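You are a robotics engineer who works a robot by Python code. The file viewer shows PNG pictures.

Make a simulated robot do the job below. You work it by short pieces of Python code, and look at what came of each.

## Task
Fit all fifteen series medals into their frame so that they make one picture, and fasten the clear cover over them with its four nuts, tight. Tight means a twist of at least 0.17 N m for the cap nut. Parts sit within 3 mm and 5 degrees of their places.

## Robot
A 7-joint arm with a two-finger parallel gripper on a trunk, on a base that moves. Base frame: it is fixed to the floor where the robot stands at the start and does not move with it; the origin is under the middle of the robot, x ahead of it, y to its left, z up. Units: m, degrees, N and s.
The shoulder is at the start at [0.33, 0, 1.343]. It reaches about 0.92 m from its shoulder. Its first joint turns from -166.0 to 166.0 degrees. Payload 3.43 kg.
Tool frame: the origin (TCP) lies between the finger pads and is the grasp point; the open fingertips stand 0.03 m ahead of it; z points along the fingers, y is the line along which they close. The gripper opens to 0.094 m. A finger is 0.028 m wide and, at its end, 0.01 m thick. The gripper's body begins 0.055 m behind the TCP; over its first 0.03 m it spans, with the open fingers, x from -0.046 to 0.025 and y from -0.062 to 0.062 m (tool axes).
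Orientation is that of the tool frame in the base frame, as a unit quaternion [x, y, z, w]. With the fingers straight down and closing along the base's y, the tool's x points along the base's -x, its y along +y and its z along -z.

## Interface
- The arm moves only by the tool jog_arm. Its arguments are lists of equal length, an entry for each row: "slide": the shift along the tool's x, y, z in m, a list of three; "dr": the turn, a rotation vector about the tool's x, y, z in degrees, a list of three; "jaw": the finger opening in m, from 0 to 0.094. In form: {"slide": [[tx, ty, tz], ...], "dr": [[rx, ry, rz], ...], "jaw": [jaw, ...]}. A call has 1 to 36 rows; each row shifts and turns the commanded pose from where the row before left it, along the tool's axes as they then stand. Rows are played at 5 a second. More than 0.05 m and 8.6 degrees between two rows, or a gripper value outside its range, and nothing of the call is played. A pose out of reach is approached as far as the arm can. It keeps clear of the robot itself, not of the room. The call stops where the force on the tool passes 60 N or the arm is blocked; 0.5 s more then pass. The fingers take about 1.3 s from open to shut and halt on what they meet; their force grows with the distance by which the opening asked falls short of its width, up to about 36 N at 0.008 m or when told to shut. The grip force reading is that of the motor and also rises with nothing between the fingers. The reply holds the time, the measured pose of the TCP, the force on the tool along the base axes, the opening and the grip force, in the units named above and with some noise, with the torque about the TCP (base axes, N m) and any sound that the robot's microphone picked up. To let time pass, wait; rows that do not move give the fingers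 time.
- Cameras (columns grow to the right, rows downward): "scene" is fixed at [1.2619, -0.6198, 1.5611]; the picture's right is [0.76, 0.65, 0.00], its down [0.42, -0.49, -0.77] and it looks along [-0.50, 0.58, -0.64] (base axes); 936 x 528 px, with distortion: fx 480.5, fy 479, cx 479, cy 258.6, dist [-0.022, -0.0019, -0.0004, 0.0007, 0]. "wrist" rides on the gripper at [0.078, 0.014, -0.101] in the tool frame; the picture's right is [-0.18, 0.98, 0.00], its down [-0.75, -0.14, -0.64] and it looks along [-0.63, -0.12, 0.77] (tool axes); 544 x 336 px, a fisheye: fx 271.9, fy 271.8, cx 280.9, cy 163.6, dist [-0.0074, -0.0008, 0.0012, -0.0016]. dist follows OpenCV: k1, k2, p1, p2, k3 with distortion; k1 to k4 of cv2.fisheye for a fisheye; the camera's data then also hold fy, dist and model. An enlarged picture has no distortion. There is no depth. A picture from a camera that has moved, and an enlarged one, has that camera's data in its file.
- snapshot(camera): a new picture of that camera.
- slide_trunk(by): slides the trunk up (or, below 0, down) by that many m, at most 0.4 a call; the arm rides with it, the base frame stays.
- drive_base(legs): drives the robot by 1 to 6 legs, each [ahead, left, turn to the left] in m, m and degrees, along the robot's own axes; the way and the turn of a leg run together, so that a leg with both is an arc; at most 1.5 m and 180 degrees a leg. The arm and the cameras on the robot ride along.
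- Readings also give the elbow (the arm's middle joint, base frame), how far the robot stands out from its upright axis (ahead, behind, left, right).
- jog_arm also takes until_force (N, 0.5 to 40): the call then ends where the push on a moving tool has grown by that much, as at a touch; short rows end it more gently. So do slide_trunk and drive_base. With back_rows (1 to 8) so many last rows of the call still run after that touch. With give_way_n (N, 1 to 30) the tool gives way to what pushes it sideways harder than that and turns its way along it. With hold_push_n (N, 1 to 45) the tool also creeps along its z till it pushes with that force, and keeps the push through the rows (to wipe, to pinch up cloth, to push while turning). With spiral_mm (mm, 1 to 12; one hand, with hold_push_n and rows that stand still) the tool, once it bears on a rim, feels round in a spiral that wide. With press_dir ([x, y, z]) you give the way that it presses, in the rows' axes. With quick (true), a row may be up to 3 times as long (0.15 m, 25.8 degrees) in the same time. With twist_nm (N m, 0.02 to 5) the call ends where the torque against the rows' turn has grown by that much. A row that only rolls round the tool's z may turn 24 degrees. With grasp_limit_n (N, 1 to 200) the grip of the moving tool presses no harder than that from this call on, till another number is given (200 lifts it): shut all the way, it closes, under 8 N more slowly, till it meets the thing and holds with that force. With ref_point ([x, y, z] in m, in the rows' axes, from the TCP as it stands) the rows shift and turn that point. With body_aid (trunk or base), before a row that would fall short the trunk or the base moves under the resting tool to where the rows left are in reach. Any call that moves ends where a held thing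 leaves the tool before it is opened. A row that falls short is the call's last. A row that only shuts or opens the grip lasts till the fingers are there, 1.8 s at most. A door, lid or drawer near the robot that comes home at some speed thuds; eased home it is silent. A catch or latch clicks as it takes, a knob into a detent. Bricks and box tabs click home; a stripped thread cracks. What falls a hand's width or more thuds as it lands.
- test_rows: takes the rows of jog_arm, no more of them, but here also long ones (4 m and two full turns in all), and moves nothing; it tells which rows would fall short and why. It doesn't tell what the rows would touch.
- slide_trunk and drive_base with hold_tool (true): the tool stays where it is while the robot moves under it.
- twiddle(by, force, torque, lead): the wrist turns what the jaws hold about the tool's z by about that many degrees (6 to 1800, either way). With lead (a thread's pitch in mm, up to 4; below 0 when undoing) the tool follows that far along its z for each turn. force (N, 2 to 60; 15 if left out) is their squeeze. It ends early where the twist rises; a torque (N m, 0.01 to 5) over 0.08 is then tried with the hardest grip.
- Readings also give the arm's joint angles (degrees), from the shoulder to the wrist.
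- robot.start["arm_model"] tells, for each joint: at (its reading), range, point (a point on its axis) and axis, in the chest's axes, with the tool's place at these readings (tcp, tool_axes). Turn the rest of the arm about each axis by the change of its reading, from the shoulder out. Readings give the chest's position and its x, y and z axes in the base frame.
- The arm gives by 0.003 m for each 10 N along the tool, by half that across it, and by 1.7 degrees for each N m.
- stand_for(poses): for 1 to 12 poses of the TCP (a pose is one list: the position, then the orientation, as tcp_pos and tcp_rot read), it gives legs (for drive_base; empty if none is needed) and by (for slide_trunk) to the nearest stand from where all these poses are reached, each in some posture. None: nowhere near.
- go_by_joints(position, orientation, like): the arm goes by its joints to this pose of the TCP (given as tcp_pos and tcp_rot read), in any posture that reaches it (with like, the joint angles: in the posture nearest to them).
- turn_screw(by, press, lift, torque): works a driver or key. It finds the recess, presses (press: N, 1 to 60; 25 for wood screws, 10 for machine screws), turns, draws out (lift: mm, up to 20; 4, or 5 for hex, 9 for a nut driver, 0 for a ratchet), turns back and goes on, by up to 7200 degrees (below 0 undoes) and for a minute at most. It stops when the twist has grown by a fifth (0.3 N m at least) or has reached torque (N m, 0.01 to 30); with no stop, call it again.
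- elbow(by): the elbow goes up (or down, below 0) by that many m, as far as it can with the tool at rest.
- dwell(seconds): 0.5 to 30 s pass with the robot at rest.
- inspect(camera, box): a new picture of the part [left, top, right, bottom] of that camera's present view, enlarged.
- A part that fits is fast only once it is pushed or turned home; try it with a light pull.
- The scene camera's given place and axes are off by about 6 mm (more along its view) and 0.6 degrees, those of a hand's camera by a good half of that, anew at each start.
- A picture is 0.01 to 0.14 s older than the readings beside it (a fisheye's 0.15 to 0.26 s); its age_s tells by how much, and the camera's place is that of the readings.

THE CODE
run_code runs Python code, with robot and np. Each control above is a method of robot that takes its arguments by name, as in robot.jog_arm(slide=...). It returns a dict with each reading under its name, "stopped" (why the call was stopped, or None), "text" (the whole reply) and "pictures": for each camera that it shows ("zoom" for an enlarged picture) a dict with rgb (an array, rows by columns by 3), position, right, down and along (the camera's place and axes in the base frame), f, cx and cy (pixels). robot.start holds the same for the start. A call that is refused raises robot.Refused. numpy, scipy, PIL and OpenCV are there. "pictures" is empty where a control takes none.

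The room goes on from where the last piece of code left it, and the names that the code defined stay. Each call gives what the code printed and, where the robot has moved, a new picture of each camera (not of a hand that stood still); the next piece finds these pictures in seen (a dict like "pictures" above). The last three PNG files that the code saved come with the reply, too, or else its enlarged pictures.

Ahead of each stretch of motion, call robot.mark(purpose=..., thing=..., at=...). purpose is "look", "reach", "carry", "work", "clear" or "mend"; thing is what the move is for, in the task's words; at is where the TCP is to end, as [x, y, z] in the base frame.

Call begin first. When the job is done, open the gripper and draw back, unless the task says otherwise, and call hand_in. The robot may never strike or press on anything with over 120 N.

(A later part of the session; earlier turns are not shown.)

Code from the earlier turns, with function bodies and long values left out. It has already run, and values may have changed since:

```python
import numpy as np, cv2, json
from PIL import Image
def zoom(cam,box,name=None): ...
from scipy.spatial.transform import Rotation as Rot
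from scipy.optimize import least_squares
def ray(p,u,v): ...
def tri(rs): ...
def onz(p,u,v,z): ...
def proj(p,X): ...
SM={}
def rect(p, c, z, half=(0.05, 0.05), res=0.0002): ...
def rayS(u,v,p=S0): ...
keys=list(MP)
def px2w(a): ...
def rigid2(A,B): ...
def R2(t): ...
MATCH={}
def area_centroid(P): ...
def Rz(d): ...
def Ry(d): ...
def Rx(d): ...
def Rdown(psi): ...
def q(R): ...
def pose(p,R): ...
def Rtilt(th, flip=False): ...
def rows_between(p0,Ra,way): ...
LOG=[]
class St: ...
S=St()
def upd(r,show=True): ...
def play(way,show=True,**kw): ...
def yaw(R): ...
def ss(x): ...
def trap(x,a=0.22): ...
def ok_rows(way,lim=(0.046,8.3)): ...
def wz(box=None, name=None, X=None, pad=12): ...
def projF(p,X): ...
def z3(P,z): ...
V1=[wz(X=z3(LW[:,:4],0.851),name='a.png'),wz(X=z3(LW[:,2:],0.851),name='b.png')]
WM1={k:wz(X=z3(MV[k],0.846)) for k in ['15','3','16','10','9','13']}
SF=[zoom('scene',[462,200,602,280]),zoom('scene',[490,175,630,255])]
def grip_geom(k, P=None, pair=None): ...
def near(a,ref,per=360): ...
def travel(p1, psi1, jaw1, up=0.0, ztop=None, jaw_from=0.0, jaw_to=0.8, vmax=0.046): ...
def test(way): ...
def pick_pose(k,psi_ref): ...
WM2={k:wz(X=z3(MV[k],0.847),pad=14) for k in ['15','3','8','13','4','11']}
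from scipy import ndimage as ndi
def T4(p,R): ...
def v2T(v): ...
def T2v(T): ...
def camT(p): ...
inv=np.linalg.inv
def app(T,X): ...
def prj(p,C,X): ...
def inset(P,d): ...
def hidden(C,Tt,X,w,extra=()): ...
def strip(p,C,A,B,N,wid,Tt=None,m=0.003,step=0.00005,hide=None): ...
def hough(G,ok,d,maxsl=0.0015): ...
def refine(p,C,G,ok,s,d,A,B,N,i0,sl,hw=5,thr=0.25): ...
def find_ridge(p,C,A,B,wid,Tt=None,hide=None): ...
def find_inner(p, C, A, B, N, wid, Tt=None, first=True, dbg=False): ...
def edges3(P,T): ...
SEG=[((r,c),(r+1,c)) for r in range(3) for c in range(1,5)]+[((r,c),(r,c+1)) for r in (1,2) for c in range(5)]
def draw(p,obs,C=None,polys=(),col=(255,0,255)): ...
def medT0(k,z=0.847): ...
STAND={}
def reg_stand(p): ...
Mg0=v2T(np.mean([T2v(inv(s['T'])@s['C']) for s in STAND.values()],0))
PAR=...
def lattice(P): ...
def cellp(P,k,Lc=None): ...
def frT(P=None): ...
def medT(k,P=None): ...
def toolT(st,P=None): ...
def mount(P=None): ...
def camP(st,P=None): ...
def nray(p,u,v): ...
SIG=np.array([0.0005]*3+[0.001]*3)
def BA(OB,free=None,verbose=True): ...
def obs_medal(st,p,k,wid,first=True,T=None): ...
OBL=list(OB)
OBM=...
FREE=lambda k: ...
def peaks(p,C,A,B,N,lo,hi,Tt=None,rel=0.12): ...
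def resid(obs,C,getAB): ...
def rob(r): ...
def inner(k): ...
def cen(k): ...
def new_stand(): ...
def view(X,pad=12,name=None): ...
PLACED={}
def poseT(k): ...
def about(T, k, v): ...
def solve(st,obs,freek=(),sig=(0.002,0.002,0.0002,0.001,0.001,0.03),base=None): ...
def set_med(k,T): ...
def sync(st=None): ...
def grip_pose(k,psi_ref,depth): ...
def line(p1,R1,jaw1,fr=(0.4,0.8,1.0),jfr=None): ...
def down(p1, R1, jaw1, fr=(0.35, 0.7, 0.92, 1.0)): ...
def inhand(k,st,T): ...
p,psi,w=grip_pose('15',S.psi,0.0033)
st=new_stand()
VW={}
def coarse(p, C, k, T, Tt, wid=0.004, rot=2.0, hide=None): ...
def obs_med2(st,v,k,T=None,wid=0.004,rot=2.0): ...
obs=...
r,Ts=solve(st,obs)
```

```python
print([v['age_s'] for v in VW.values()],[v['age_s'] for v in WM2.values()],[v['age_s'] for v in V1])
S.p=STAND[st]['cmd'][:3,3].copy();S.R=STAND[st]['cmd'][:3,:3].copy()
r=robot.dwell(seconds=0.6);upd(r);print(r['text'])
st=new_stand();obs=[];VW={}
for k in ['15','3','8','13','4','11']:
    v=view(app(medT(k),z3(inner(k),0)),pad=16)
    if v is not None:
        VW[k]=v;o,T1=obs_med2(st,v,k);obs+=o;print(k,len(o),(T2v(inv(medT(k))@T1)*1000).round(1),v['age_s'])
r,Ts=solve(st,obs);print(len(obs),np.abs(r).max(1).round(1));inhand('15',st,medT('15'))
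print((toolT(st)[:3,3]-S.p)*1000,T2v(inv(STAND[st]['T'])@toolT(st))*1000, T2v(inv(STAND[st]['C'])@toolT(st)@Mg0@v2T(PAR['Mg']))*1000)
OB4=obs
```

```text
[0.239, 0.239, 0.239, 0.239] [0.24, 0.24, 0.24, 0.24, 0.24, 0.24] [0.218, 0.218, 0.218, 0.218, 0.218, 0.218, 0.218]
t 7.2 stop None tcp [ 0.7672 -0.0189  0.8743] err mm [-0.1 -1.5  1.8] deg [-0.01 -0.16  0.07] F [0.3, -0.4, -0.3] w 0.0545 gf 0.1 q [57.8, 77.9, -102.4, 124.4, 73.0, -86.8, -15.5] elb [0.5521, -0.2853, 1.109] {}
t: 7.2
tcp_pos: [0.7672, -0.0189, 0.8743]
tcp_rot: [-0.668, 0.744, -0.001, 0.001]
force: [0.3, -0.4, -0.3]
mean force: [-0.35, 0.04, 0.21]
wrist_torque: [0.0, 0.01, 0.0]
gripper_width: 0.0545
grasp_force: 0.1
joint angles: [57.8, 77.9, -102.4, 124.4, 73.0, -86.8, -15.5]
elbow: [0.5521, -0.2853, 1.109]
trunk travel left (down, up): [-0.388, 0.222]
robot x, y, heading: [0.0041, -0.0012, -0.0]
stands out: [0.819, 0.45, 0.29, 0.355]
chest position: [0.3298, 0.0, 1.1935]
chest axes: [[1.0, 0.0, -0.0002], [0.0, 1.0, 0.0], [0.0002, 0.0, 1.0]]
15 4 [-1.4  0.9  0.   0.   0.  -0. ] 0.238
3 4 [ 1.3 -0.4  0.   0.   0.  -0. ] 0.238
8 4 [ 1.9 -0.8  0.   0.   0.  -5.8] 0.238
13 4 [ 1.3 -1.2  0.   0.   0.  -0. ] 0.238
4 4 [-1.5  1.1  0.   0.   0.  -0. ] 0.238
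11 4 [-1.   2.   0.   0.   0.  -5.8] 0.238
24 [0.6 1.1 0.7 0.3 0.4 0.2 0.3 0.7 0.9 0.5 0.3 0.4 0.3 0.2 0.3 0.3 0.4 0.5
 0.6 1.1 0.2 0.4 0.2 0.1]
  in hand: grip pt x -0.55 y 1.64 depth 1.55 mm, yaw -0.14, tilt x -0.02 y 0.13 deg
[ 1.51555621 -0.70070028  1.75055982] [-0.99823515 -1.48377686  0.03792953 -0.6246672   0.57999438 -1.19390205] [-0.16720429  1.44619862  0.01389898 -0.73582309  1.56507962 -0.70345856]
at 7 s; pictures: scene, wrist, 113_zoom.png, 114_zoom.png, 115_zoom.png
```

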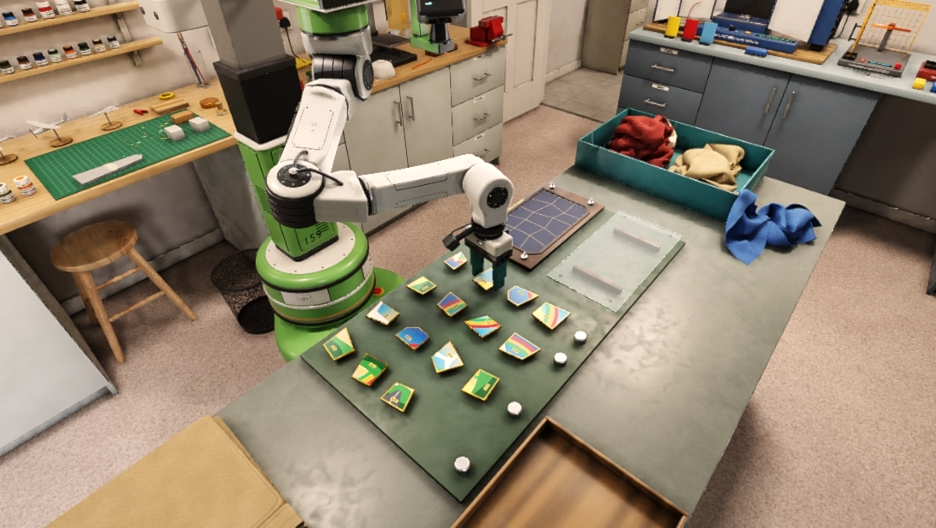

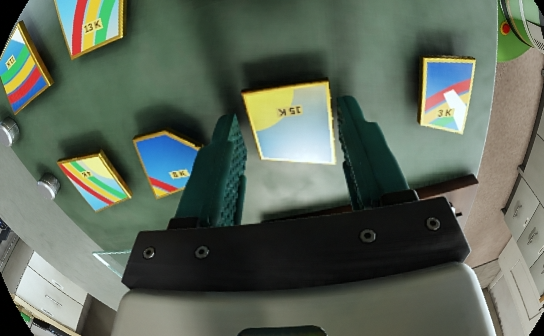

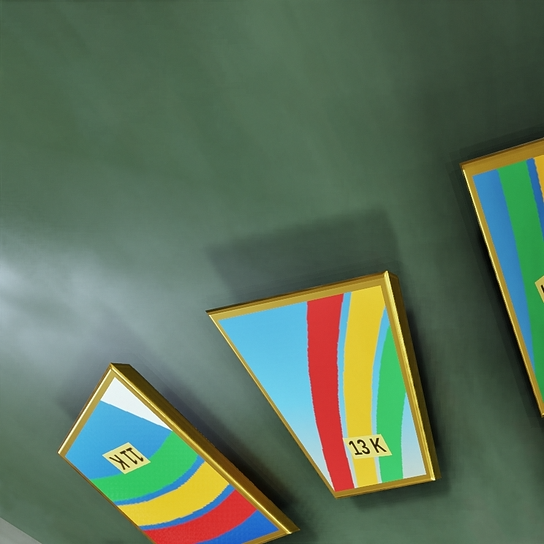

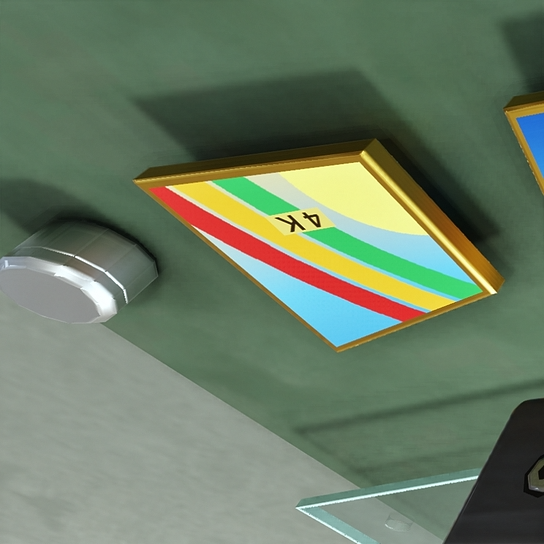

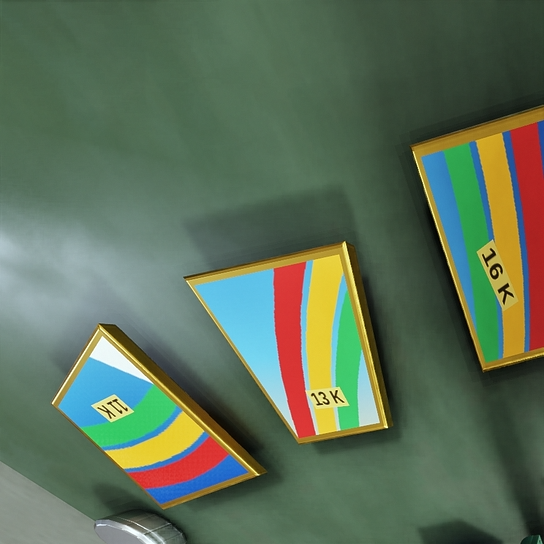

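```python
for s_ in (2,3): STAND.pop(s_,None);PAR.pop('s%d'%s_,None)
OBM=[o for o in OBM if o[0]!=2]+OB4
r=BA(OBL+OBM,FREE)
print({s:(PAR['s%d'%s]*1000).round(2) for s in STAND})
inhand('15',st,medT('15'))
S.off=np.eye(4)   # true tool pose = S.p,S.R ; raw command kept apart
S.raw=T4(STAND[st]['cmd'][:3,3]-np.array([-1.93,0.12,-1.69])/1000,STAND[st]['cmd'][:3,:3])
def play(way,show=True,settle=0,**kw):
    way=list(way)+[way[-1]]*settle
    r=robot.jog_arm(**rows_between(S.p,S.R,way),**kw)
    S.raw=S.raw@inv(T4(S.p,S.R))@T4(way[-1][0],way[-1][1])
    S.p=np.array(way[-1][0],float);S.R=way[-1][1];S.jaw=way[-1][2]
    upd(r,show)
    if show: print('  meas-raw',((S.mp-S.raw[:3,3])*1000).round(1),'chest z',r['chest position'][2])
    if r['stopped']: print(r['text']);S.p=S.mp.copy();S.R=S.mR.copy();S.raw=T4(S.p,S.R)
    return r
sync(st)
p,psi,w=grip_pose('15',S.psi,0.0033)
r=play(line(p,Rdown(psi),S.jaw,(1.0,)),settle=2)
st=new_stand();obs=[];VW={}
for k in ['15','3','8','13','4']:
    v=view(app(medT(k),z3(inner(k),0)),pad=16)
    if v is not None:
        VW[k]=v;o,T1=obs_med2(st,v,k);obs+=o
r,Ts=solve(st,obs);print(len(obs),np.abs(r).max(1).round(1));H=inhand('15',st,medT('15'));OBM+=obs
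Image.fromarray(draw(VW['15'],[],camP(st),[app(medT('15'),z3(inner('15'),0))])).save('a.png')
```

```text
obs 275 med|r| {0: 0.06, 1: 0.17, 4: 0.15, 's': 0.11} out 0 finger [0.2 2.  0.6 0.7 2.2 0.6]
fr [ 7.2435e+02  2.3875e+02  8.4505e+02  1.3000e-01  6.0000e-02 -2.8600e+00] +- [0.43 0.3  0.66 0.44 0.46 1.68]
ins [2.82] +- [0.03]
mz [844.97] +- [0.66]
Mt [-4.23 -2.48 -0.94 -0.46 -1.63 -2.34] +- [0.2  0.2  0.72 0.94 1.11 1.3 ]
sc [ 1.11  0.97 -0.62 -3.98 -3.31  4.3 ] +- [1.55 1.02 1.37 0.79 1.34 1.09]
fg [ 0.68 13.73] +- [0.2  0.13]
{0: array([ 0.14, -0.47,  0.03,  0.16, -0.45, -0.12]), 1: array([-0.43,  0.61, -0.01,  0.48, -0.42,  0.22]), 4: array([-0.  , -0.59,  0.38, -0.62,  0.68, -0.11])}
  in hand: grip pt x -0.90 y 1.58 depth 1.05 mm, yaw -0.29, tilt x -0.03 y 0.13 deg
  est-cmd mm [ 0.52 -1.59  1.41] deg [-0.04 -0.12  0.08]
t 7.9 stop None tcp [ 0.7654 -0.0162  0.8714] err mm [-1.   1.7 -0.3] deg [-0.09 -0.08 -0.2 ] F [-0.2, 0.0, -0.2] w 0.0545 gf 0.0 q [57.9, 77.6, -102.8, 124.7, 72.5, -86.8, -14.6] elb [0.5536, -0.2876, 1.1071] {}
  meas-raw [-2.4  0.2 -0.6] chest z 1.1935
20 [0.7 0.7 0.5 0.9 0.2 0.1 0.2 0.3 0.5 0.1 0.3 0.3 0.3 0.4 0.1 0.2 0.2 0.4
 0.4 0.1]
  in hand: grip pt x 0.53 y -0.98 depth 3.23 mm, yaw 0.17, tilt x -0.07 y 0.14 deg
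at 8 s; pictures: scene, wrist, a.png
```

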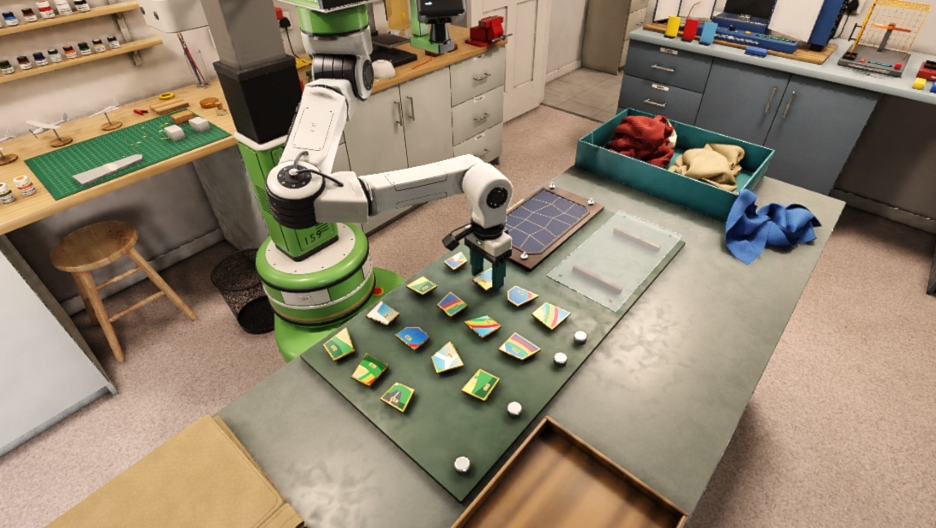

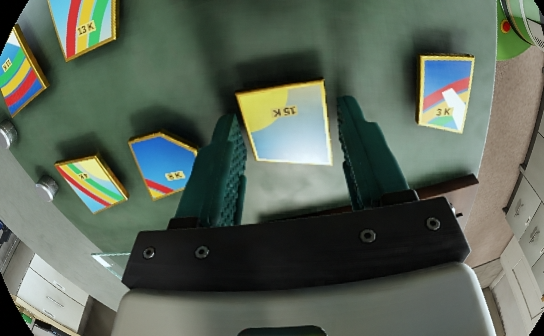

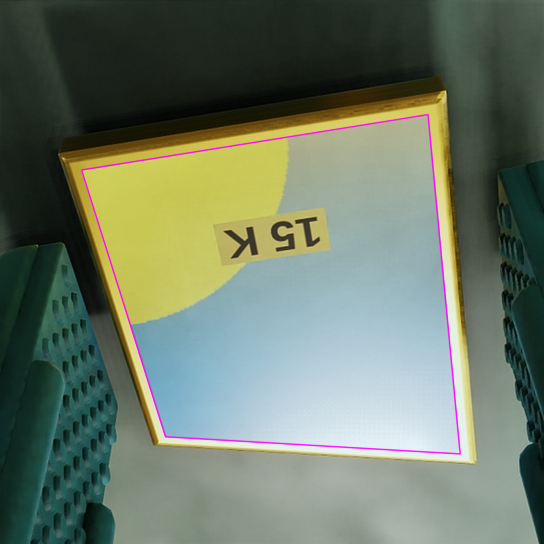

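```python
r=play([(S.p,S.R,0.0)],settle=2,grasp_limit_n=12)
def held_pose(k,H0,st=None,name=None,wid=0.003,sig=(0.003,0.003,0.001,0.02,0.02,0.05)):
    # pose of the held medal in the tool frame, from the wrist camera alone
    st=st or new_stand();Tt=toolT(st);v=view(app(Tt@H0,z3(inner(k),0)),pad=12);T=Tt@H0;X=z3(inner(k),0);C=camP(st)
    T1=coarse(v,C,k,T,Tt,wid,3.0)
    for it in range(2):
        obs=obs_medal(st,v,k,0.0005,False,T1)
        def f(x,sp=False):
            Tm=about(T,k,x);r=resid(obs,C,lambda ft:app(Tm,X[[ft[2],(ft[2]+1)%len(X)]]))
            return (r,Tm) if sp else np.r_[rob(r),x/np.array(sig)]
        G=T4(np.r_[cen(k),0],np.eye(3));sol=least_squares(f,T2v(inv(G)@inv(T)@T1@G),x_scale=0.001);r,T1=f(sol.x,True)
    sd=np.sqrt(np.diag(inv(sol.jac.T@sol.jac)));print('  held edges',len(obs),np.abs(r).max(1).round(1),'sd',(sd*1000).round(2))
    im=draw(v,[o[2] for o in obs],C,[app(T1,X)])
    if name: Image.fromarray(im).save(name)
    return inhand(k,st,T1),im
H,im=held_pose('15',H,name='a.png')
```

```text
t 9.7 stop None tcp [ 0.7659 -0.0161  0.8715] err mm [-0.5  1.8 -0.2] deg [-0.01 -0.16 -0.2 ] F [0.1, 0.5, 0.9] w 0.0456 gf 10.7 q [57.8, 77.6, -102.7, 124.6, 72.6, -86.9, -14.6] elb [0.5517, -0.2842, 1.1057] {}
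  meas-raw [-1.9  0.3 -0.5] chest z 1.1935
  held edges 4 [0.  0.1 0.1 0.1] sd [0.13 0.04 0.22 5.68 3.79 2.12]
  in hand: grip pt x 0.24 y -0.07 depth 3.47 mm, yaw -0.30, tilt x 0.14 y 0.24 deg
at 10 s; pictures: scene, wrist, a.png
```

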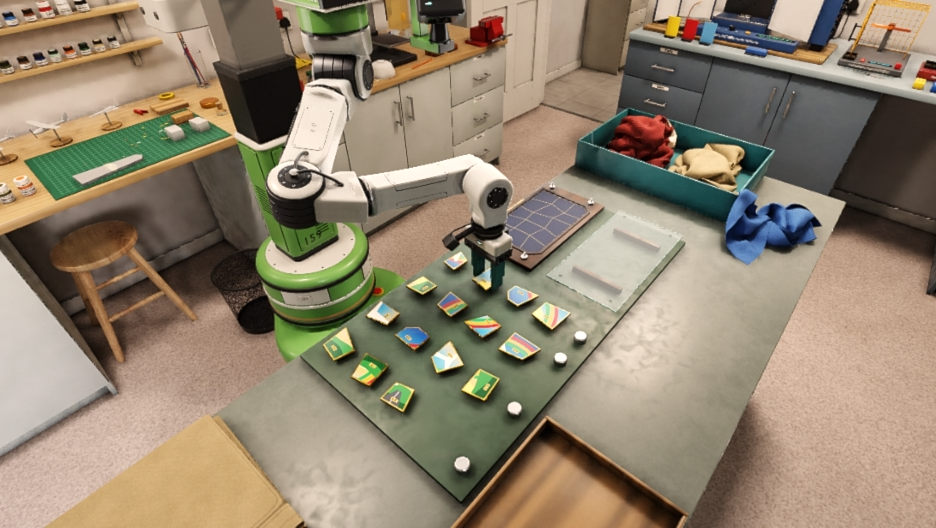

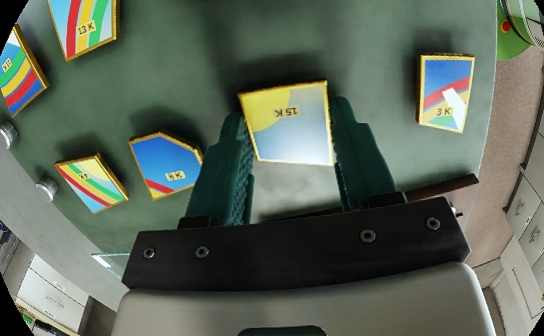

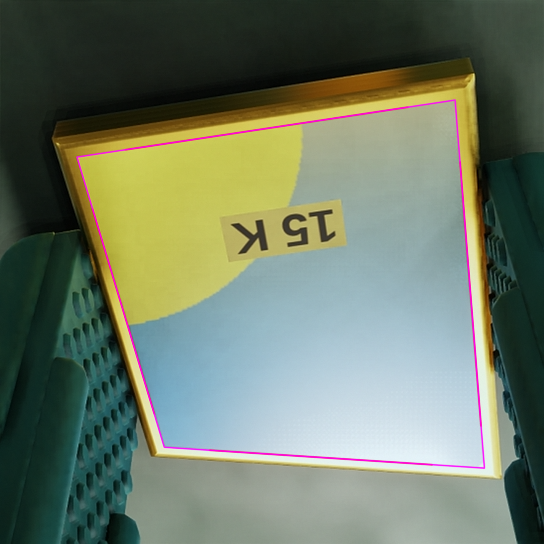

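```python
def travel(p1,psi1,jaw1,up=0.0,ztop=None,jaw_from=0.1,jaw_to=0.8,vmax=0.046):
    p0=S.p.copy();p1=np.array(p1,float);psi0=near(yaw(S.R),S.psi);j0=S.jaw
    tilt0=Rot.from_matrix(Rdown(psi0).T@S.R).as_rotvec();za=p0[2]+up;zt=max(za,p1[2]) if ztop is None else ztop
    for n in range(3,80):
        way=[]
        if up>0: way=[(p0+[0,0,up*f],S.R,j0) for f in (0.3,1.0)]
        nd=1 if zt-p1[2]>0.008 else 0
        for i in range(1,n+nd+1):
            s=min(i/n,1);h=float(trap(s,min(0.3,2.5/n)));p=p0+(p1-p0)*h
            p[2]=za+(zt-za)*np.sin(min(i/2,1)*np.pi/2)+(p1[2]-zt)*ss((i-(n+nd-3))/3)
            R=Rdown(psi0+(psi1-psi0)*h)@Rot.from_rotvec(tilt0*(1-h)).as_matrix()
            way.append((p,R,j0+(jaw1-j0)*float(ss((s-jaw_from)/(jaw_to-jaw_from)))))
        if ok_rows(way,(vmax,8.3)): break
    return way
def place_pose(k,H,psi_ref,lift,Tm=None):
    # upright tool pose that puts the held medal's underside 'lift' over its cell
    Tm=frT() if Tm is None else Tm
    A=Tm@inv(H);psi=near(yaw(A[:3,:3]),psi_ref);R=Rdown(psi);c=np.r_[cen(k),0]
    return app(Tm,c)+[0,0,0.005+lift]-R@app(H,c),psi
def obs_lat(st,v,wid=0.003):
    Lc=lattice(PAR);F=frT();C=camP(st);Tt=toolT(st);out=[];occ={MATCH[k][1] for k in PLACED}
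    for a,b in SEG:
        cs=[(a[0],a[1]-1),(a[0],a[1])] if a[1]==b[1] else [(a[0]-1,a[1]),(a[0],a[1])]
        if any(c in occ for c in cs): continue
        A,B=app(F,z3([Lc[a],Lc[b]],0));uv=prj(v,C,np.array([A,(A+B)/2,B]))
        if ((uv>0)&(uv<544)).all(1).sum()<2: continue
        o=find_ridge(v,C,A,B,wid,Tt,hide=S.hide)
        if o is not None: out.append((st,('L',a,b),o,v['f']))
    return out
def prism_hide(items):
    def h(C,X):
        out=np.zeros(X.shape[:-1],bool)
        for k,T in items:
            Ti=inv(T);o=app(Ti,C[:3,3]);Y=app(Ti,X);P=inset(cellp(PAR,k),-0.0003)
            for z in (0,-0.005):
                t=(z-o[2])/(Y[...,2]-o[2]);Q=o[:2]+t[...,None]*(Y[...,:2]-o[:2]);ins=t<0.9995
                for A,B,N in edges3(P,np.eye(4)): ins=ins&((Q-A[:2])@N[:2]<0)
                out|=ins
        return out
    return h
k='15'
p,psi=place_pose(k,H,0,0.012);print(p,psi)
robot.mark(purpose='carry',thing='15K medal',at=(p-[0,0,0.012]).tolist())
way=travel(p,psi,0.0,up=0.025,ztop=0.92);print(len(way))
r=play(way,settle=3);S.psi=psi
st=new_stand();H,im=held_pose(k,H)
S.hide=prism_hide([(k,toolT(st)@H)])
obs=[];ims=[im];LV=[]
for cs in [(0,0),(0,2),(1,0),(1,2),(0,3),(2,1)]:
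    kk=[a for a in keys if MATCH[a][1]==cs][0];v=view(app(frT(),z3(cellp(PAR,kk),0)),pad=25)
    if v is not None: o=obs_lat(st,v);obs+=o;ims.append(draw(v,[x[2] for x in o]));LV.append(v)
r,Ts=solve(st,obs);print(len(obs),np.abs(r).max(1).round(1));print((toolT(st)[:3,3]-S.p)*1000,PAR['s%d'%st]*1000)
Image.fromarray(np.hstack(ims[:3])).save('a.png')
```

```text
[0.72279078 0.19466662 0.88856899] 0.9915527472449834
16
t 13.6 stop None tcp [0.726  0.1949 0.8903] err mm [3.2 0.2 1.7] deg [-0.    0.23  0.15] F [-1.1, 0.2, -1.1] w 0.0456 gf 10.0 q [29.4, 70.5, -94.5, 124.4, 71.6, -97.3, 93.6] elb [0.65, -0.1379, 1.0647] {}
  meas-raw [ 1.5 -1.3  1.2] chest z 1.1922
  held edges 4 [0.2 0.1 0.1 0.1] sd [0.13 0.04 0.22 5.74 3.81 2.14]
  in hand: grip pt x 0.20 y -0.09 depth 3.37 mm, yaw -0.29, tilt x 0.10 y 0.20 deg
27 [0.7 0.5 0.4 0.3 0.2 0.6 0.4 0.6 0.2 0.6 0.5 0.1 0.2 0.1 0.3 0.1 0.3 0.1
 0.2 0.2 0.  0.1 0.1 0.3 0.2 0.2 0.7]
[2.90786846 0.96348661 1.4160091 ] [0.28542489 0.73597713 0.31617535 1.38997666 0.70574325 2.18303001]
at 14 s; pictures: scene, wrist, a.png
```

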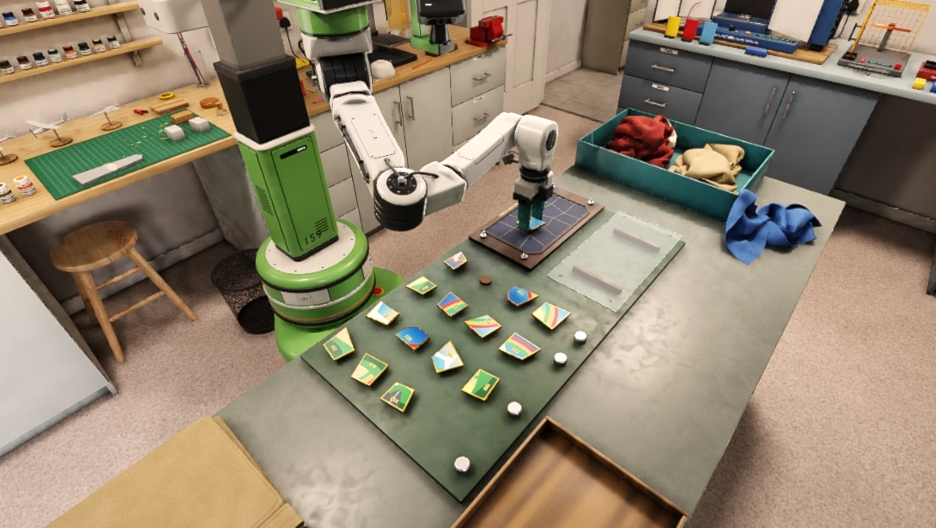

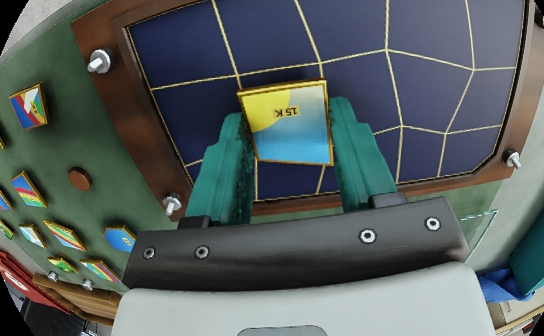

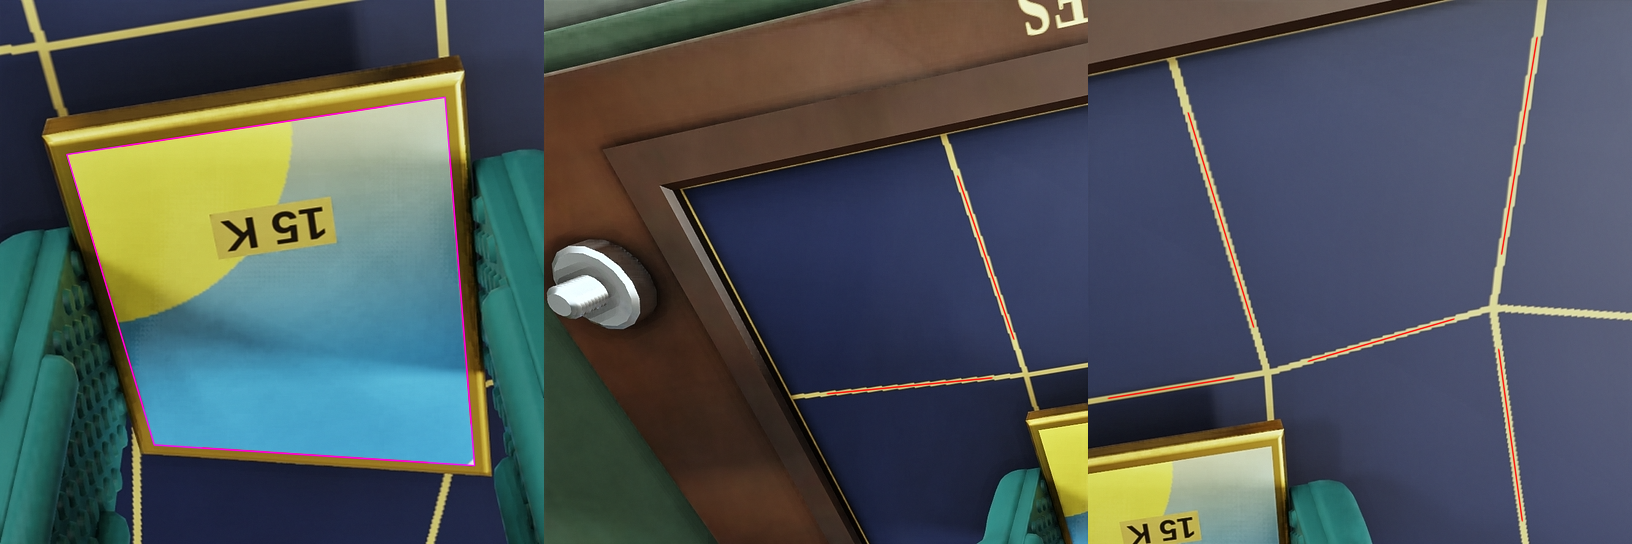

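```python
OBL+=obs
r=BA(OBL+OBM,FREE)
print((toolT(st)[:3,3]-S.p)*1000)
F=frT()
def rimpk(st,v,a,b,n,lab):
    C=camP(st);A,B=app(F,z3([a,b],0));N=F[:3,:3]@np.r_[n,0];vv=C[:3,3]-(A+B)/2
    pk=peaks(v,C,A,B,N,-0.006,0.016,None if st=='s' else toolT(st),rel=0.04)
    if pk: print(st,lab,'slope %.3f'%(vv@N/vv[2]),[(float(x),y) for x,y in pk])
sides=[('x-',(-0.075,-0.11),(-0.075,-0.07),(-1,0)),('x-',(-0.075,-0.06),(-0.075,-0.035),(-1,0)),('x-',(-0.075,0.02),(-0.075,0.06),(-1,0)),('y-',(-0.07,-0.125),(-0.035,-0.125),(0,-1)),('y+',(-0.07,0.125),(-0.025,0.125),(0,1)),('x+',(0.075,0.03),(0.075,0.068),(1,0))]
RV=[]
for lab,a,b,n in sides:
    v=view(app(F,z3([a,b],0)),pad=15)
    if v is not None: RV.append(v);rimpk(st,v,a,b,n,lab)
for lab,a,b,n in sides+[('y-',(-0.02,-0.125),(0.02,-0.125),(0,-1))]:
    for s_,vs in((1,V1[:2]),('s',SF)):
        for v in vs: rimpk(s_,v,a,b,n,lab)
SV={}
for sx,sy in[(-1,-1),(1,-1),(1,1),(-1,1)]:
    v=view(app(F,[[sx*0.062,sy*0.147,0.008]]))
    if v is not None: SV[(st,sx,sy)]=v
Image.fromarray(np.hstack([v['rgb'] for v in SV.values()])).save('a.png');print(list(SV))
```

```text
obs 322 med|r| {0: 0.06, 1: 0.17, 4: 0.14, 5: 0.16, 7: 0.12, 's': 0.14} out 0 finger [0.2 2.  0.5 0.8 2.2 0.5]
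fr [ 7.2441e+02  2.3869e+02  8.4562e+02  1.7000e-01  6.0000e-02 -3.2100e+00] +- [0.35 0.24 0.55 0.43 0.45 1.51]
ins [2.82] +- [0.03]
mz [845.54] +- [0.55]
Mt [-4.13 -2.42 -1.59 -0.61 -2.39 -2.01] +- [0.19 0.18 0.62 0.76 0.97 1.15]
sc [ 0.55  0.9  -0.73 -3.68 -2.84  4.52] +- [1.38 0.92 1.27 0.76 1.23 0.98]
fg [ 0.84 13.78] +- [0.18 0.13]
[3.27201555 0.85768879 1.49066872]
7 x- slope 0.030 [(-0.1, 30.4), (1.1, 19.9), (8.05, 8.4), (8.7, 3.7), (9.1, 3.1)]
7 y- slope -0.626 [(-0.45, 28.3), (0.05, 32.0), (1.55, 20.2), (3.6, 11.2), (10.55, 6.8), (11.15, 1.3)]
7 y+ slope -1.096 [(-1.55, 6.0), (-0.75, 7.2), (0.05, 13.6), (2.6, 4.1), (5.15, 16.8), (12.3, 2.9)]
7 x+ slope -1.063 [(-0.4, 21.3), (0.15, 27.8), (2.7, 16.5), (5.25, 6.3), (12.3, 2.3)]
1 x- slope 0.245 [(-0.45, 1.7), (0.4, 4.8), (7.2, 5.3), (8.1, 4.2), (8.95, 1.3), (9.35, 1.1)]
s x- slope -0.862 [(-2.85, 0.9), (-1.95, 1.2), (-0.7, 2.9), (0.4, 7.3), (2.0, 4.9), (4.2, 6.3), (11.25, 1.5)]
s x- slope -0.862 [(-1.7, 1.3), (-0.75, 2.8), (0.4, 7.3), (2.05, 4.8), (4.1, 6.1), (10.95, 1.5)]
1 x- slope 0.245 [(-0.45, 1.7), (0.35, 4.7), (7.2, 5.5), (8.05, 3.1), (9.25, 1.4), (10.65, 16.4), (11.5, 10.1), (12.35, 8.6), (13.25, 11.6), (14.5, 13.9), (15.3, 6.5)]
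1 x- slope 0.245 [(-0.65, 2.1), (0.3, 5.8), (7.2, 7.1), (8.0, 3.6), (9.1, 1.7), (10.65, 19.8), (11.3, 11.5), (12.35, 11.9), (12.9, 12.5), (13.65, 12.1), (14.15, 17.1), (15.35, 7.0)]
s x- slope -0.862 [(-1.95, 1.0), (-0.75, 2.3), (0.4, 7.4), (1.9, 4.8), (4.2, 6.6), (10.85, 5.4), (12.2, 2.7), (13.45, 4.7), (14.7, 4.0), (15.55, 3.7)]
s x- slope -0.862 [(-2.4, 0.9), (-1.9, 1.1), (-0.7, 2.3), (0.35, 7.6), (1.85, 5.0), (4.2, 6.4), (10.85, 6.0), (11.8, 1.6), (12.2, 2.7), (13.4, 5.0), (14.3, 3.7), (14.75, 4.2), (15.5, 3.5)]
1 x- slope 0.245 [(-0.55, 4.1), (0.3, 6.0), (7.2, 5.3), (8.1, 5.1), (9.0, 1.6), (10.7, 16.7), (11.45, 9.0), (12.05, 5.3), (13.55, 7.0), (14.0, 4.2), (15.0, 9.7), (15.75, 2.9)]
1 x- slope 0.245 [(-2.0, 0.8), (-0.6, 4.7), (0.25, 7.2), (7.15, 5.8), (8.0, 5.7), (8.85, 1.8), (10.65, 18.4), (11.4, 8.9), (12.0, 2.8), (13.8, 10.7), (14.15, 4.6), (14.85, 11.8), (15.75, 1.1)]
s x- slope -0.862 [(-1.95, 1.0), (-0.75, 2.2), (0.25, 8.2), (2.0, 5.1), (4.2, 5.3), (11.1, 6.3), (12.2, 1.9), (13.65, 3.4), (14.55, 2.0), (14.85, 1.7), (15.35, 2.1)]
s x- slope -0.862 [(-2.0, 0.9), (-1.65, 0.9), (-0.85, 2.3), (0.25, 7.8), (1.9, 4.9), (4.15, 5.3), (10.9, 6.0), (11.95, 1.7), (13.1, 1.2), (13.7, 2.4), (15.05, 1.0), (15.45, 1.8)]
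1 y- slope -0.453 [(-1.6, 1.8), (-0.75, 10.7), (0.1, 12.1), (1.1, 7.9), (2.85, 3.4), (9.75, 2.5)]
s y- slope 1.024 [(-2.55, 2.8), (4.5, 9.5), (8.0, 3.0), (9.05, 1.5), (10.1, 1.9), (10.75, 2.0), (11.45, 2.3), (12.2, 1.4), (12.55, 1.6)]
s y- slope 1.024 [(-2.4, 2.6), (4.35, 9.6), (8.1, 3.4), (10.55, 2.2), (11.5, 1.8)]
1 y+ slope -0.253 [(-1.55, 4.7), (-0.75, 8.7), (0.0, 12.1), (0.85, 2.4), (2.05, 10.2), (8.95, 6.8)]
s y+ slope -1.373 [(-3.6, 1.0), (-2.95, 1.6), (-2.35, 1.6), (-1.15, 3.7), (0.0, 6.8), (0.55, 7.0), (3.0, 2.9), (6.0, 4.9), (12.75, 1.5), (13.35, 1.1)]
1 x+ slope -0.669 [(-2.15, 1.2), (-1.0, 7.4), (0.1, 9.8), (1.45, 6.8), (3.55, 3.3), (10.3, 0.7)]
1 x+ slope -0.669 [(-1.75, 1.3), (-0.65, 8.8), (0.4, 11.4), (1.7, 7.8), (3.7, 3.6), (10.3, 1.0), (11.0, 0.8)]
s x+ slope 0.652 [(-1.9, 2.4), (-1.0, 4.6), (5.8, 12.7), (8.0, 12.5)]
s x+ slope 0.652 [(-1.85, 2.5), (-1.0, 4.5), (5.85, 13.0), (7.9, 12.4), (9.95, 0.8)]
1 y- slope -0.453 [(-1.65, 1.5), (-0.7, 10.1), (0.15, 10.6), (1.2, 6.2), (2.85, 2.2), (9.65, 2.1), (11.05, 1.5)]
s y- slope 1.024 [(-2.5, 3.1), (4.5, 9.7), (8.3, 3.3), (10.45, 2.9), (11.1, 2.7)]
s y- slope 1.024 [(-2.4, 2.9), (4.55, 9.8), (8.1, 3.2), (9.1, 1.4), (10.25, 2.6), (10.85, 2.4), (12.55, 1.1), (13.25, 0.8)]
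[(7, -1, -1), (7, 1, -1), (7, 1, 1)]
at 14 s; pictures: a.png
```

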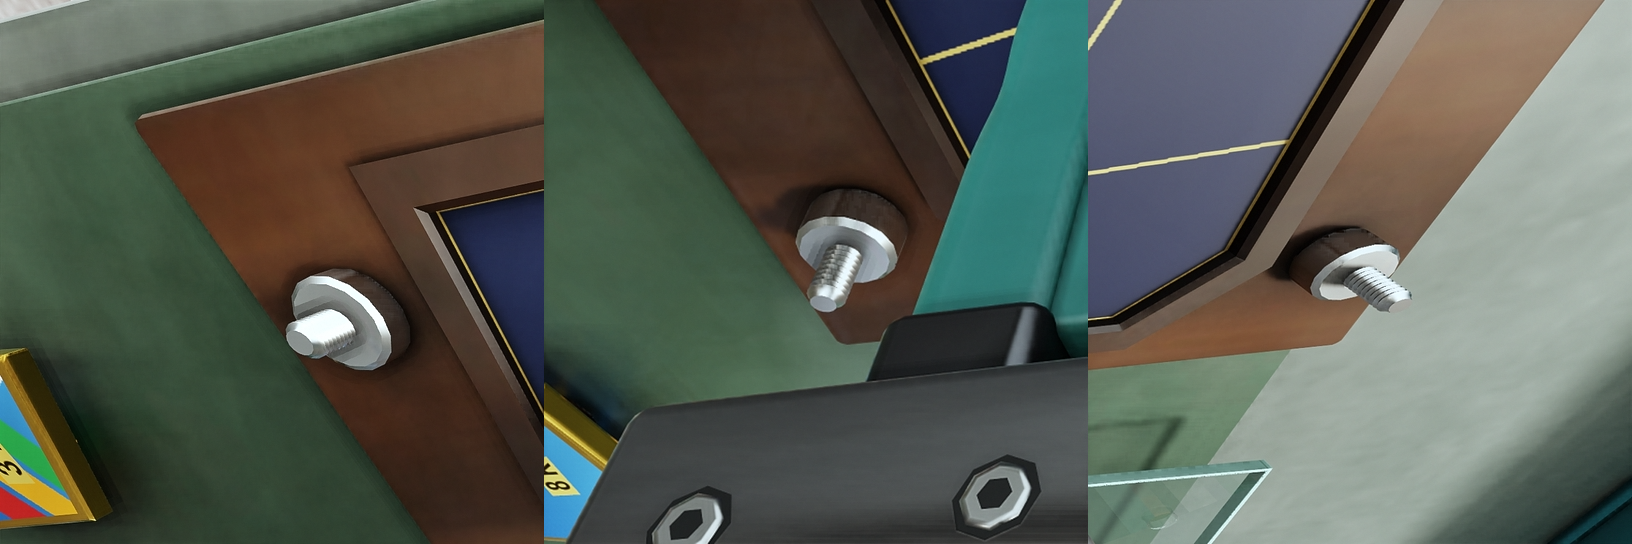

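```python
def near_cells(k,n=6):
    st=new_stand();C=camP(st);out=[]
    for kk in keys:
        X=app(frT(),np.r_[cen(kk),0.005*(kk in PLACED)]);d=np.linalg.norm(cen(kk)-cen(k));c=(X-C[:3,3])@C[:3,:3]
        vis=(~hidden(C,toolT(st),app(frT(),z3(inset(cellp(PAR,kk),0.004),0.003)),STAND[st]['w'])).mean()
        if kk!=k and abs(np.arctan2(c[1],c[2]))<0.55 and vis>0.2: out.append((d/vis,kk))
    return [x[1] for x in sorted(out)[:n]]
def locate(k,H,held=True,fit=(),show=True):
    # where the hand stands over the frame (and the held medal in it)
    st=new_stand();ims=[]
    if held: H,im=held_pose(k,H,wid=0.002);ims.append(im)
    S.hide=prism_hide(([(k,toolT(st)@H)] if held else [])+list(PLACED.items()));hk=prism_hide([(k,toolT(st)@H)]) if held else None
    VW={}
    for kk in near_cells(k)+([k] if k in PLACED else []):
        v=view(app(frT(),z3(cellp(PAR,kk),0.005*(kk in PLACED))),pad=22 if kk not in PLACED else 12)
        if v is not None: VW[kk]=v
    for it in range(2):
        obs=[];ov={}
        for kk,v in VW.items():
            o=obs_lat(st,v,0.003 if it==0 else 0.001)
            if kk in PLACED:
                T1=coarse(v,camP(st),kk,PLACED[kk],toolT(st),0.003 if it==0 or kk in fit else 0.001,3.0 if kk in fit else 0.67,hide=hk)
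                for x in obs_medal(st,v,kk,0.0005,False,T1):
                    A,B,N=edges3(inner(kk),T1)[x[1][2]]
                    if hk is None or hk(camP(st),np.linspace(A,B,9)).mean()<0.5: o.append(x)
            obs+=o;ov[kk]=o
        sig={kk:((0.002,0.002,0.0006,0.02,0.02,0.04) if kk in fit else (0.00015,0.00015,0.0001,0.001,0.001,0.003)) for kk in PLACED}
        r,Ts=solve(st,obs,[kk for kk in VW if kk in PLACED],sig)
    a=np.abs(r).max(1);print('  frame obs',len(obs),'lat',sum(o[1][0]=='L' for o in obs),'med %.2f'%np.median(a),'out',[(o[1],round(float(x),1)) for o,x in zip(obs,a) if x>3])
    S.lastobs=obs;S.Ts=Ts;S.VW=VW
    for kk,v in VW.items(): ims.append(draw(v,[x[2] for x in ov[kk]]))
    if held: S.err=cell_err(k,toolT(st)@H,'held')
    print('  est-cmd',((toolT(st)[:3,3]-S.p)*1000).round(2),'est-raw',((toolT(st)[:3,3]-S.raw[:3,3])*1000).round(2),'est-read',(PAR['s%d'%st][:3]*1000).round(2))
    return H,ims
def cell_err(k,T,lab=''):
    E=inv(frT())@T;c=np.r_[cen(k),0];d=(app(E,c)-c)*1000;d[2]-=5;rv=np.degrees(Rot.from_matrix(E[:3,:3]).as_rotvec())
    print('  %s %s vs cell: dx %.2f dy %.2f lift %.2f mm, yaw %.2f, tilt %.2f %.2f deg'%(lab,k,*d,rv[2],rv[0],rv[1]));return np.r_[d,rv]
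sync(st)
p,psi=place_pose(k,H,0,0.003)
r=play(down(p,Rdown(psi),0.0,(0.45,0.85,1.0)),settle=3)
H,ims=locate(k,H);Image.fromarray(np.hstack(ims[:2])).save('a.png')
```

```text
est-cmd mm [3.27 0.86 1.49] deg [-0.08  0.25  0.06]
t 14.9 stop None tcp [0.721  0.1947 0.8806] err mm [-1.8  0.1  0.4] deg [ 0.23 -0.23  0.18] F [-1.1, 0.1, -0.5] w 0.0456 gf 10.5 q [30.0, 69.5, -96.0, 125.1, 69.6, -96.7, 93.8] elb [0.6482, -0.1406, 1.0577] {}
  meas-raw [-0.3 -0.6  1.3] chest z 1.1922
  held edges 4 [0.2 0.2 0.2 0.2] sd [0.13 0.04 0.22 5.72 3.8  2.14]
  in hand: grip pt x 0.52 y -0.02 depth 3.91 mm, yaw -0.33, tilt x 0.04 y 0.14 deg
  frame obs 20 lat 20 med 0.38 out []
  held 15 vs cell: dx -1.97 dy 0.81 lift 3.86 mm, yaw 0.09, tilt 0.37 -0.12 deg
  est-cmd [-1.7   0.64  0.31] est-raw [-0.19 -0.06  1.27] est-read [-0.11  0.57  0.06]
at 15 s; pictures: scene, wrist, a.png
```

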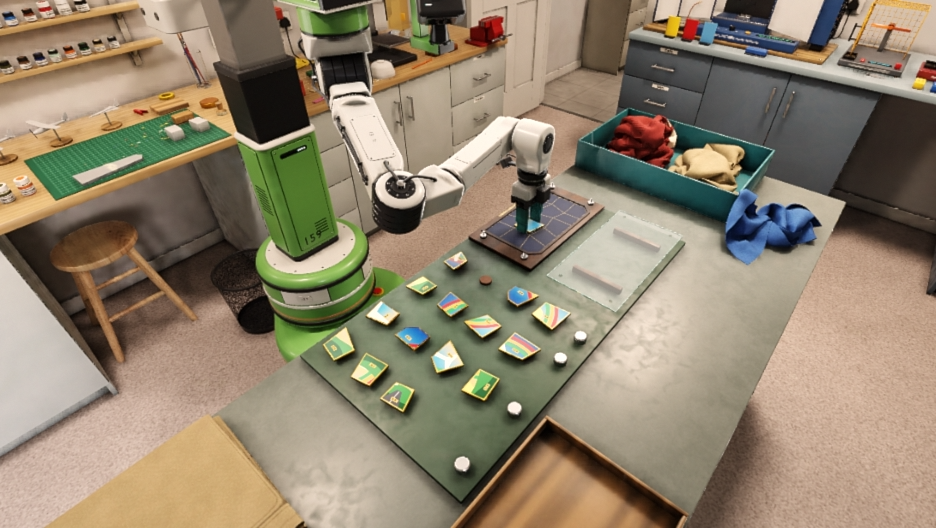

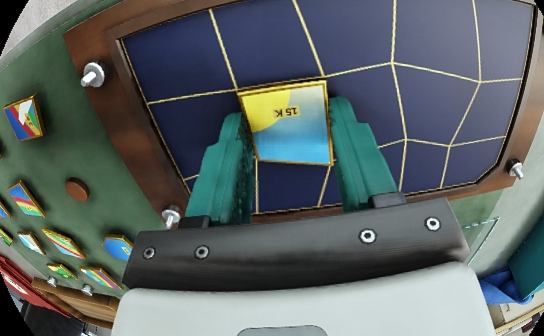

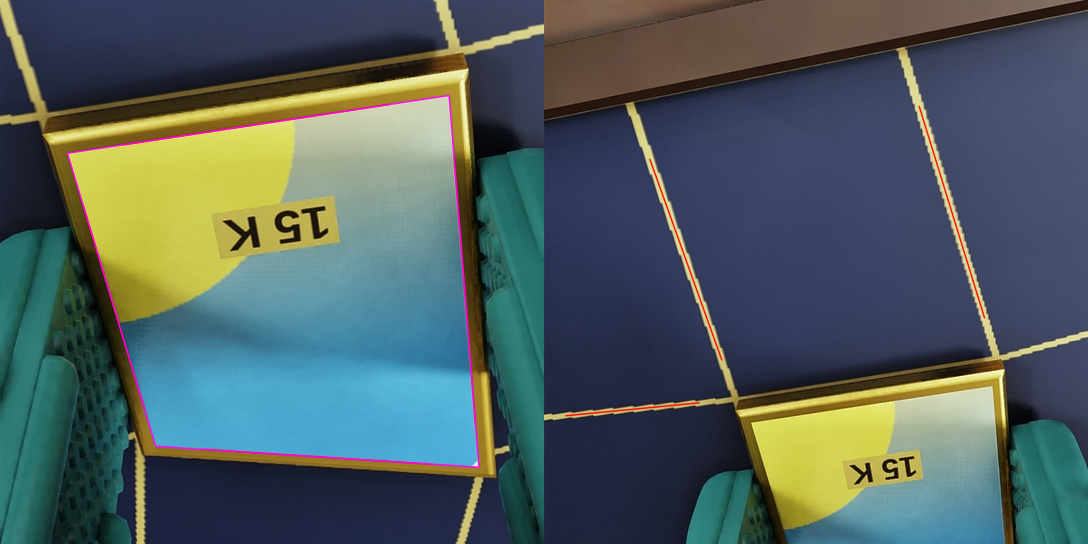

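```python
st=new_stand();OBL+=S.lastobs
sync(st)
p,psi=place_pose(k,H,0,0.0015)
r=play(line(p,Rdown(psi),0.0,(0.25,0.6,0.9,1.0)),settle=3)
H,ims=locate(k,H);Image.fromarray(ims[0]).save('a.png')
```

```text
est-cmd mm [-1.7   0.64  0.31] deg [ 0.24 -0.15  0.13]
t 16.4 stop None tcp [0.7223 0.1967 0.8793] err mm [-0.8  2.1  1.1] deg [ 0.11  0.12 -0.21] F [0.3, -0.4, -0.9] w 0.0456 gf 10.3 q [29.8, 69.4, -96.0, 124.4, 69.7, -96.7, 93.7] elb [0.6496, -0.1401, 1.0594] {}
  meas-raw [-1.   2.1  2.4] chest z 1.1922
  held edges 4 [0.2 0.2 0.1 0.2] sd [0.13 0.04 0.22 5.75 3.82 2.15]
  in hand: grip pt x 0.52 y -0.04 depth 3.88 mm, yaw -0.33, tilt x 0.06 y 0.14 deg
  frame obs 21 lat 21 med 0.34 out []
  held 15 vs cell: dx 0.34 dy 0.52 lift 2.15 mm, yaw -0.24, tilt 0.14 0.13 deg
  est-cmd [0.37 0.53 0.69] est-raw [0.18 0.48 1.95] est-read [-1.19 -1.62  0.42]
at 16 s; pictures: scene, wrist, a.png
```

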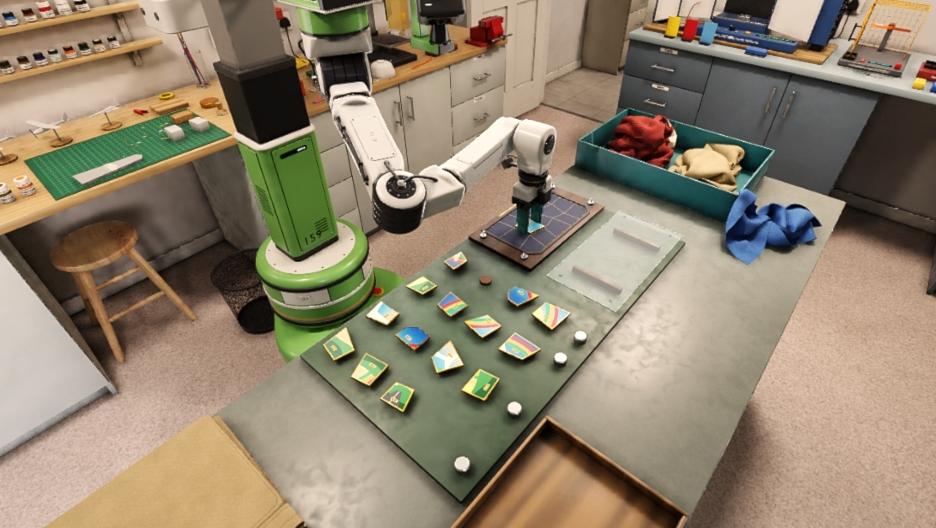

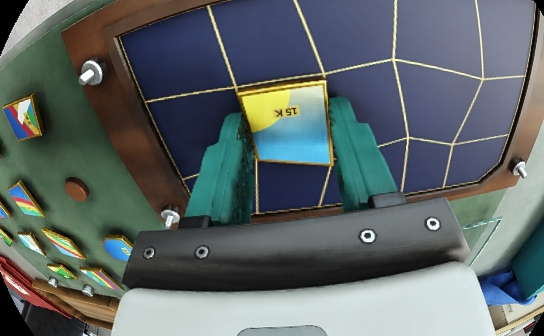

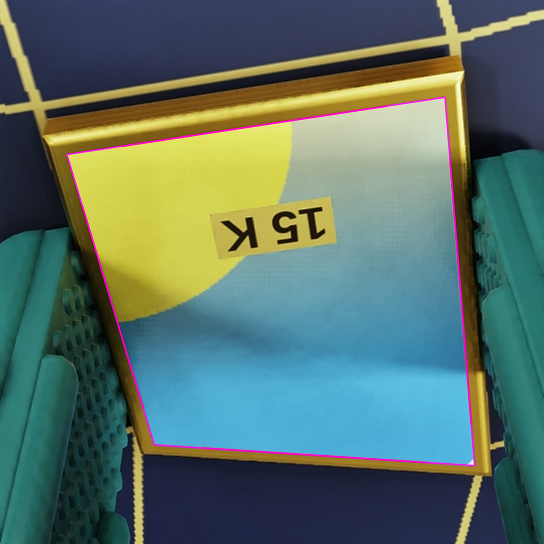

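```python
st=new_stand();OBL+=S.lastobs
sync(st)
p,psi=place_pose(k,H,0,-0.0002)
r=play(line(p,Rdown(psi),0.0,(0.25,0.6,0.9,1.0)),settle=3);print(r.get('mean force'))
H,ims=locate(k,H);Image.fromarray(ims[0]).save('a.png')
```

```text
est-cmd mm [0.37 0.53 0.69] deg [ 0.01  0.07 -0.24]
t 17.9 stop None tcp [0.722  0.1953 0.8785] err mm [-1.1  0.7  2. ] deg [ 0.11  0.   -0.21] F [-0.5, -1.6, 3.0] w 0.0456 gf 10.4 q [29.9, 69.4, -96.1, 124.4, 69.6, -96.8, 93.7] elb [0.6484, -0.1379, 1.0575] {}
  meas-raw [-1.   1.2  3.9] chest z 1.1922
[-0.44, 0.21, 3.31]
  held edges 4 [0.2 0.2 0.1 0.1] sd [0.13 0.04 0.22 5.75 3.82 2.14]
  in hand: grip pt x 0.52 y -0.04 depth 3.88 mm, yaw -0.33, tilt x 0.06 y 0.13 deg
  frame obs 21 lat 21 med 0.36 out []
  held 15 vs cell: dx -0.20 dy -0.09 lift 1.25 mm, yaw -0.25, tilt 0.10 0.10 deg
  est-cmd [-0.18 -0.09  1.44] est-raw [0.  0.4 3.4] est-read [-0.94 -0.81  0.53]
at 18 s; pictures: scene, wrist, a.png
```

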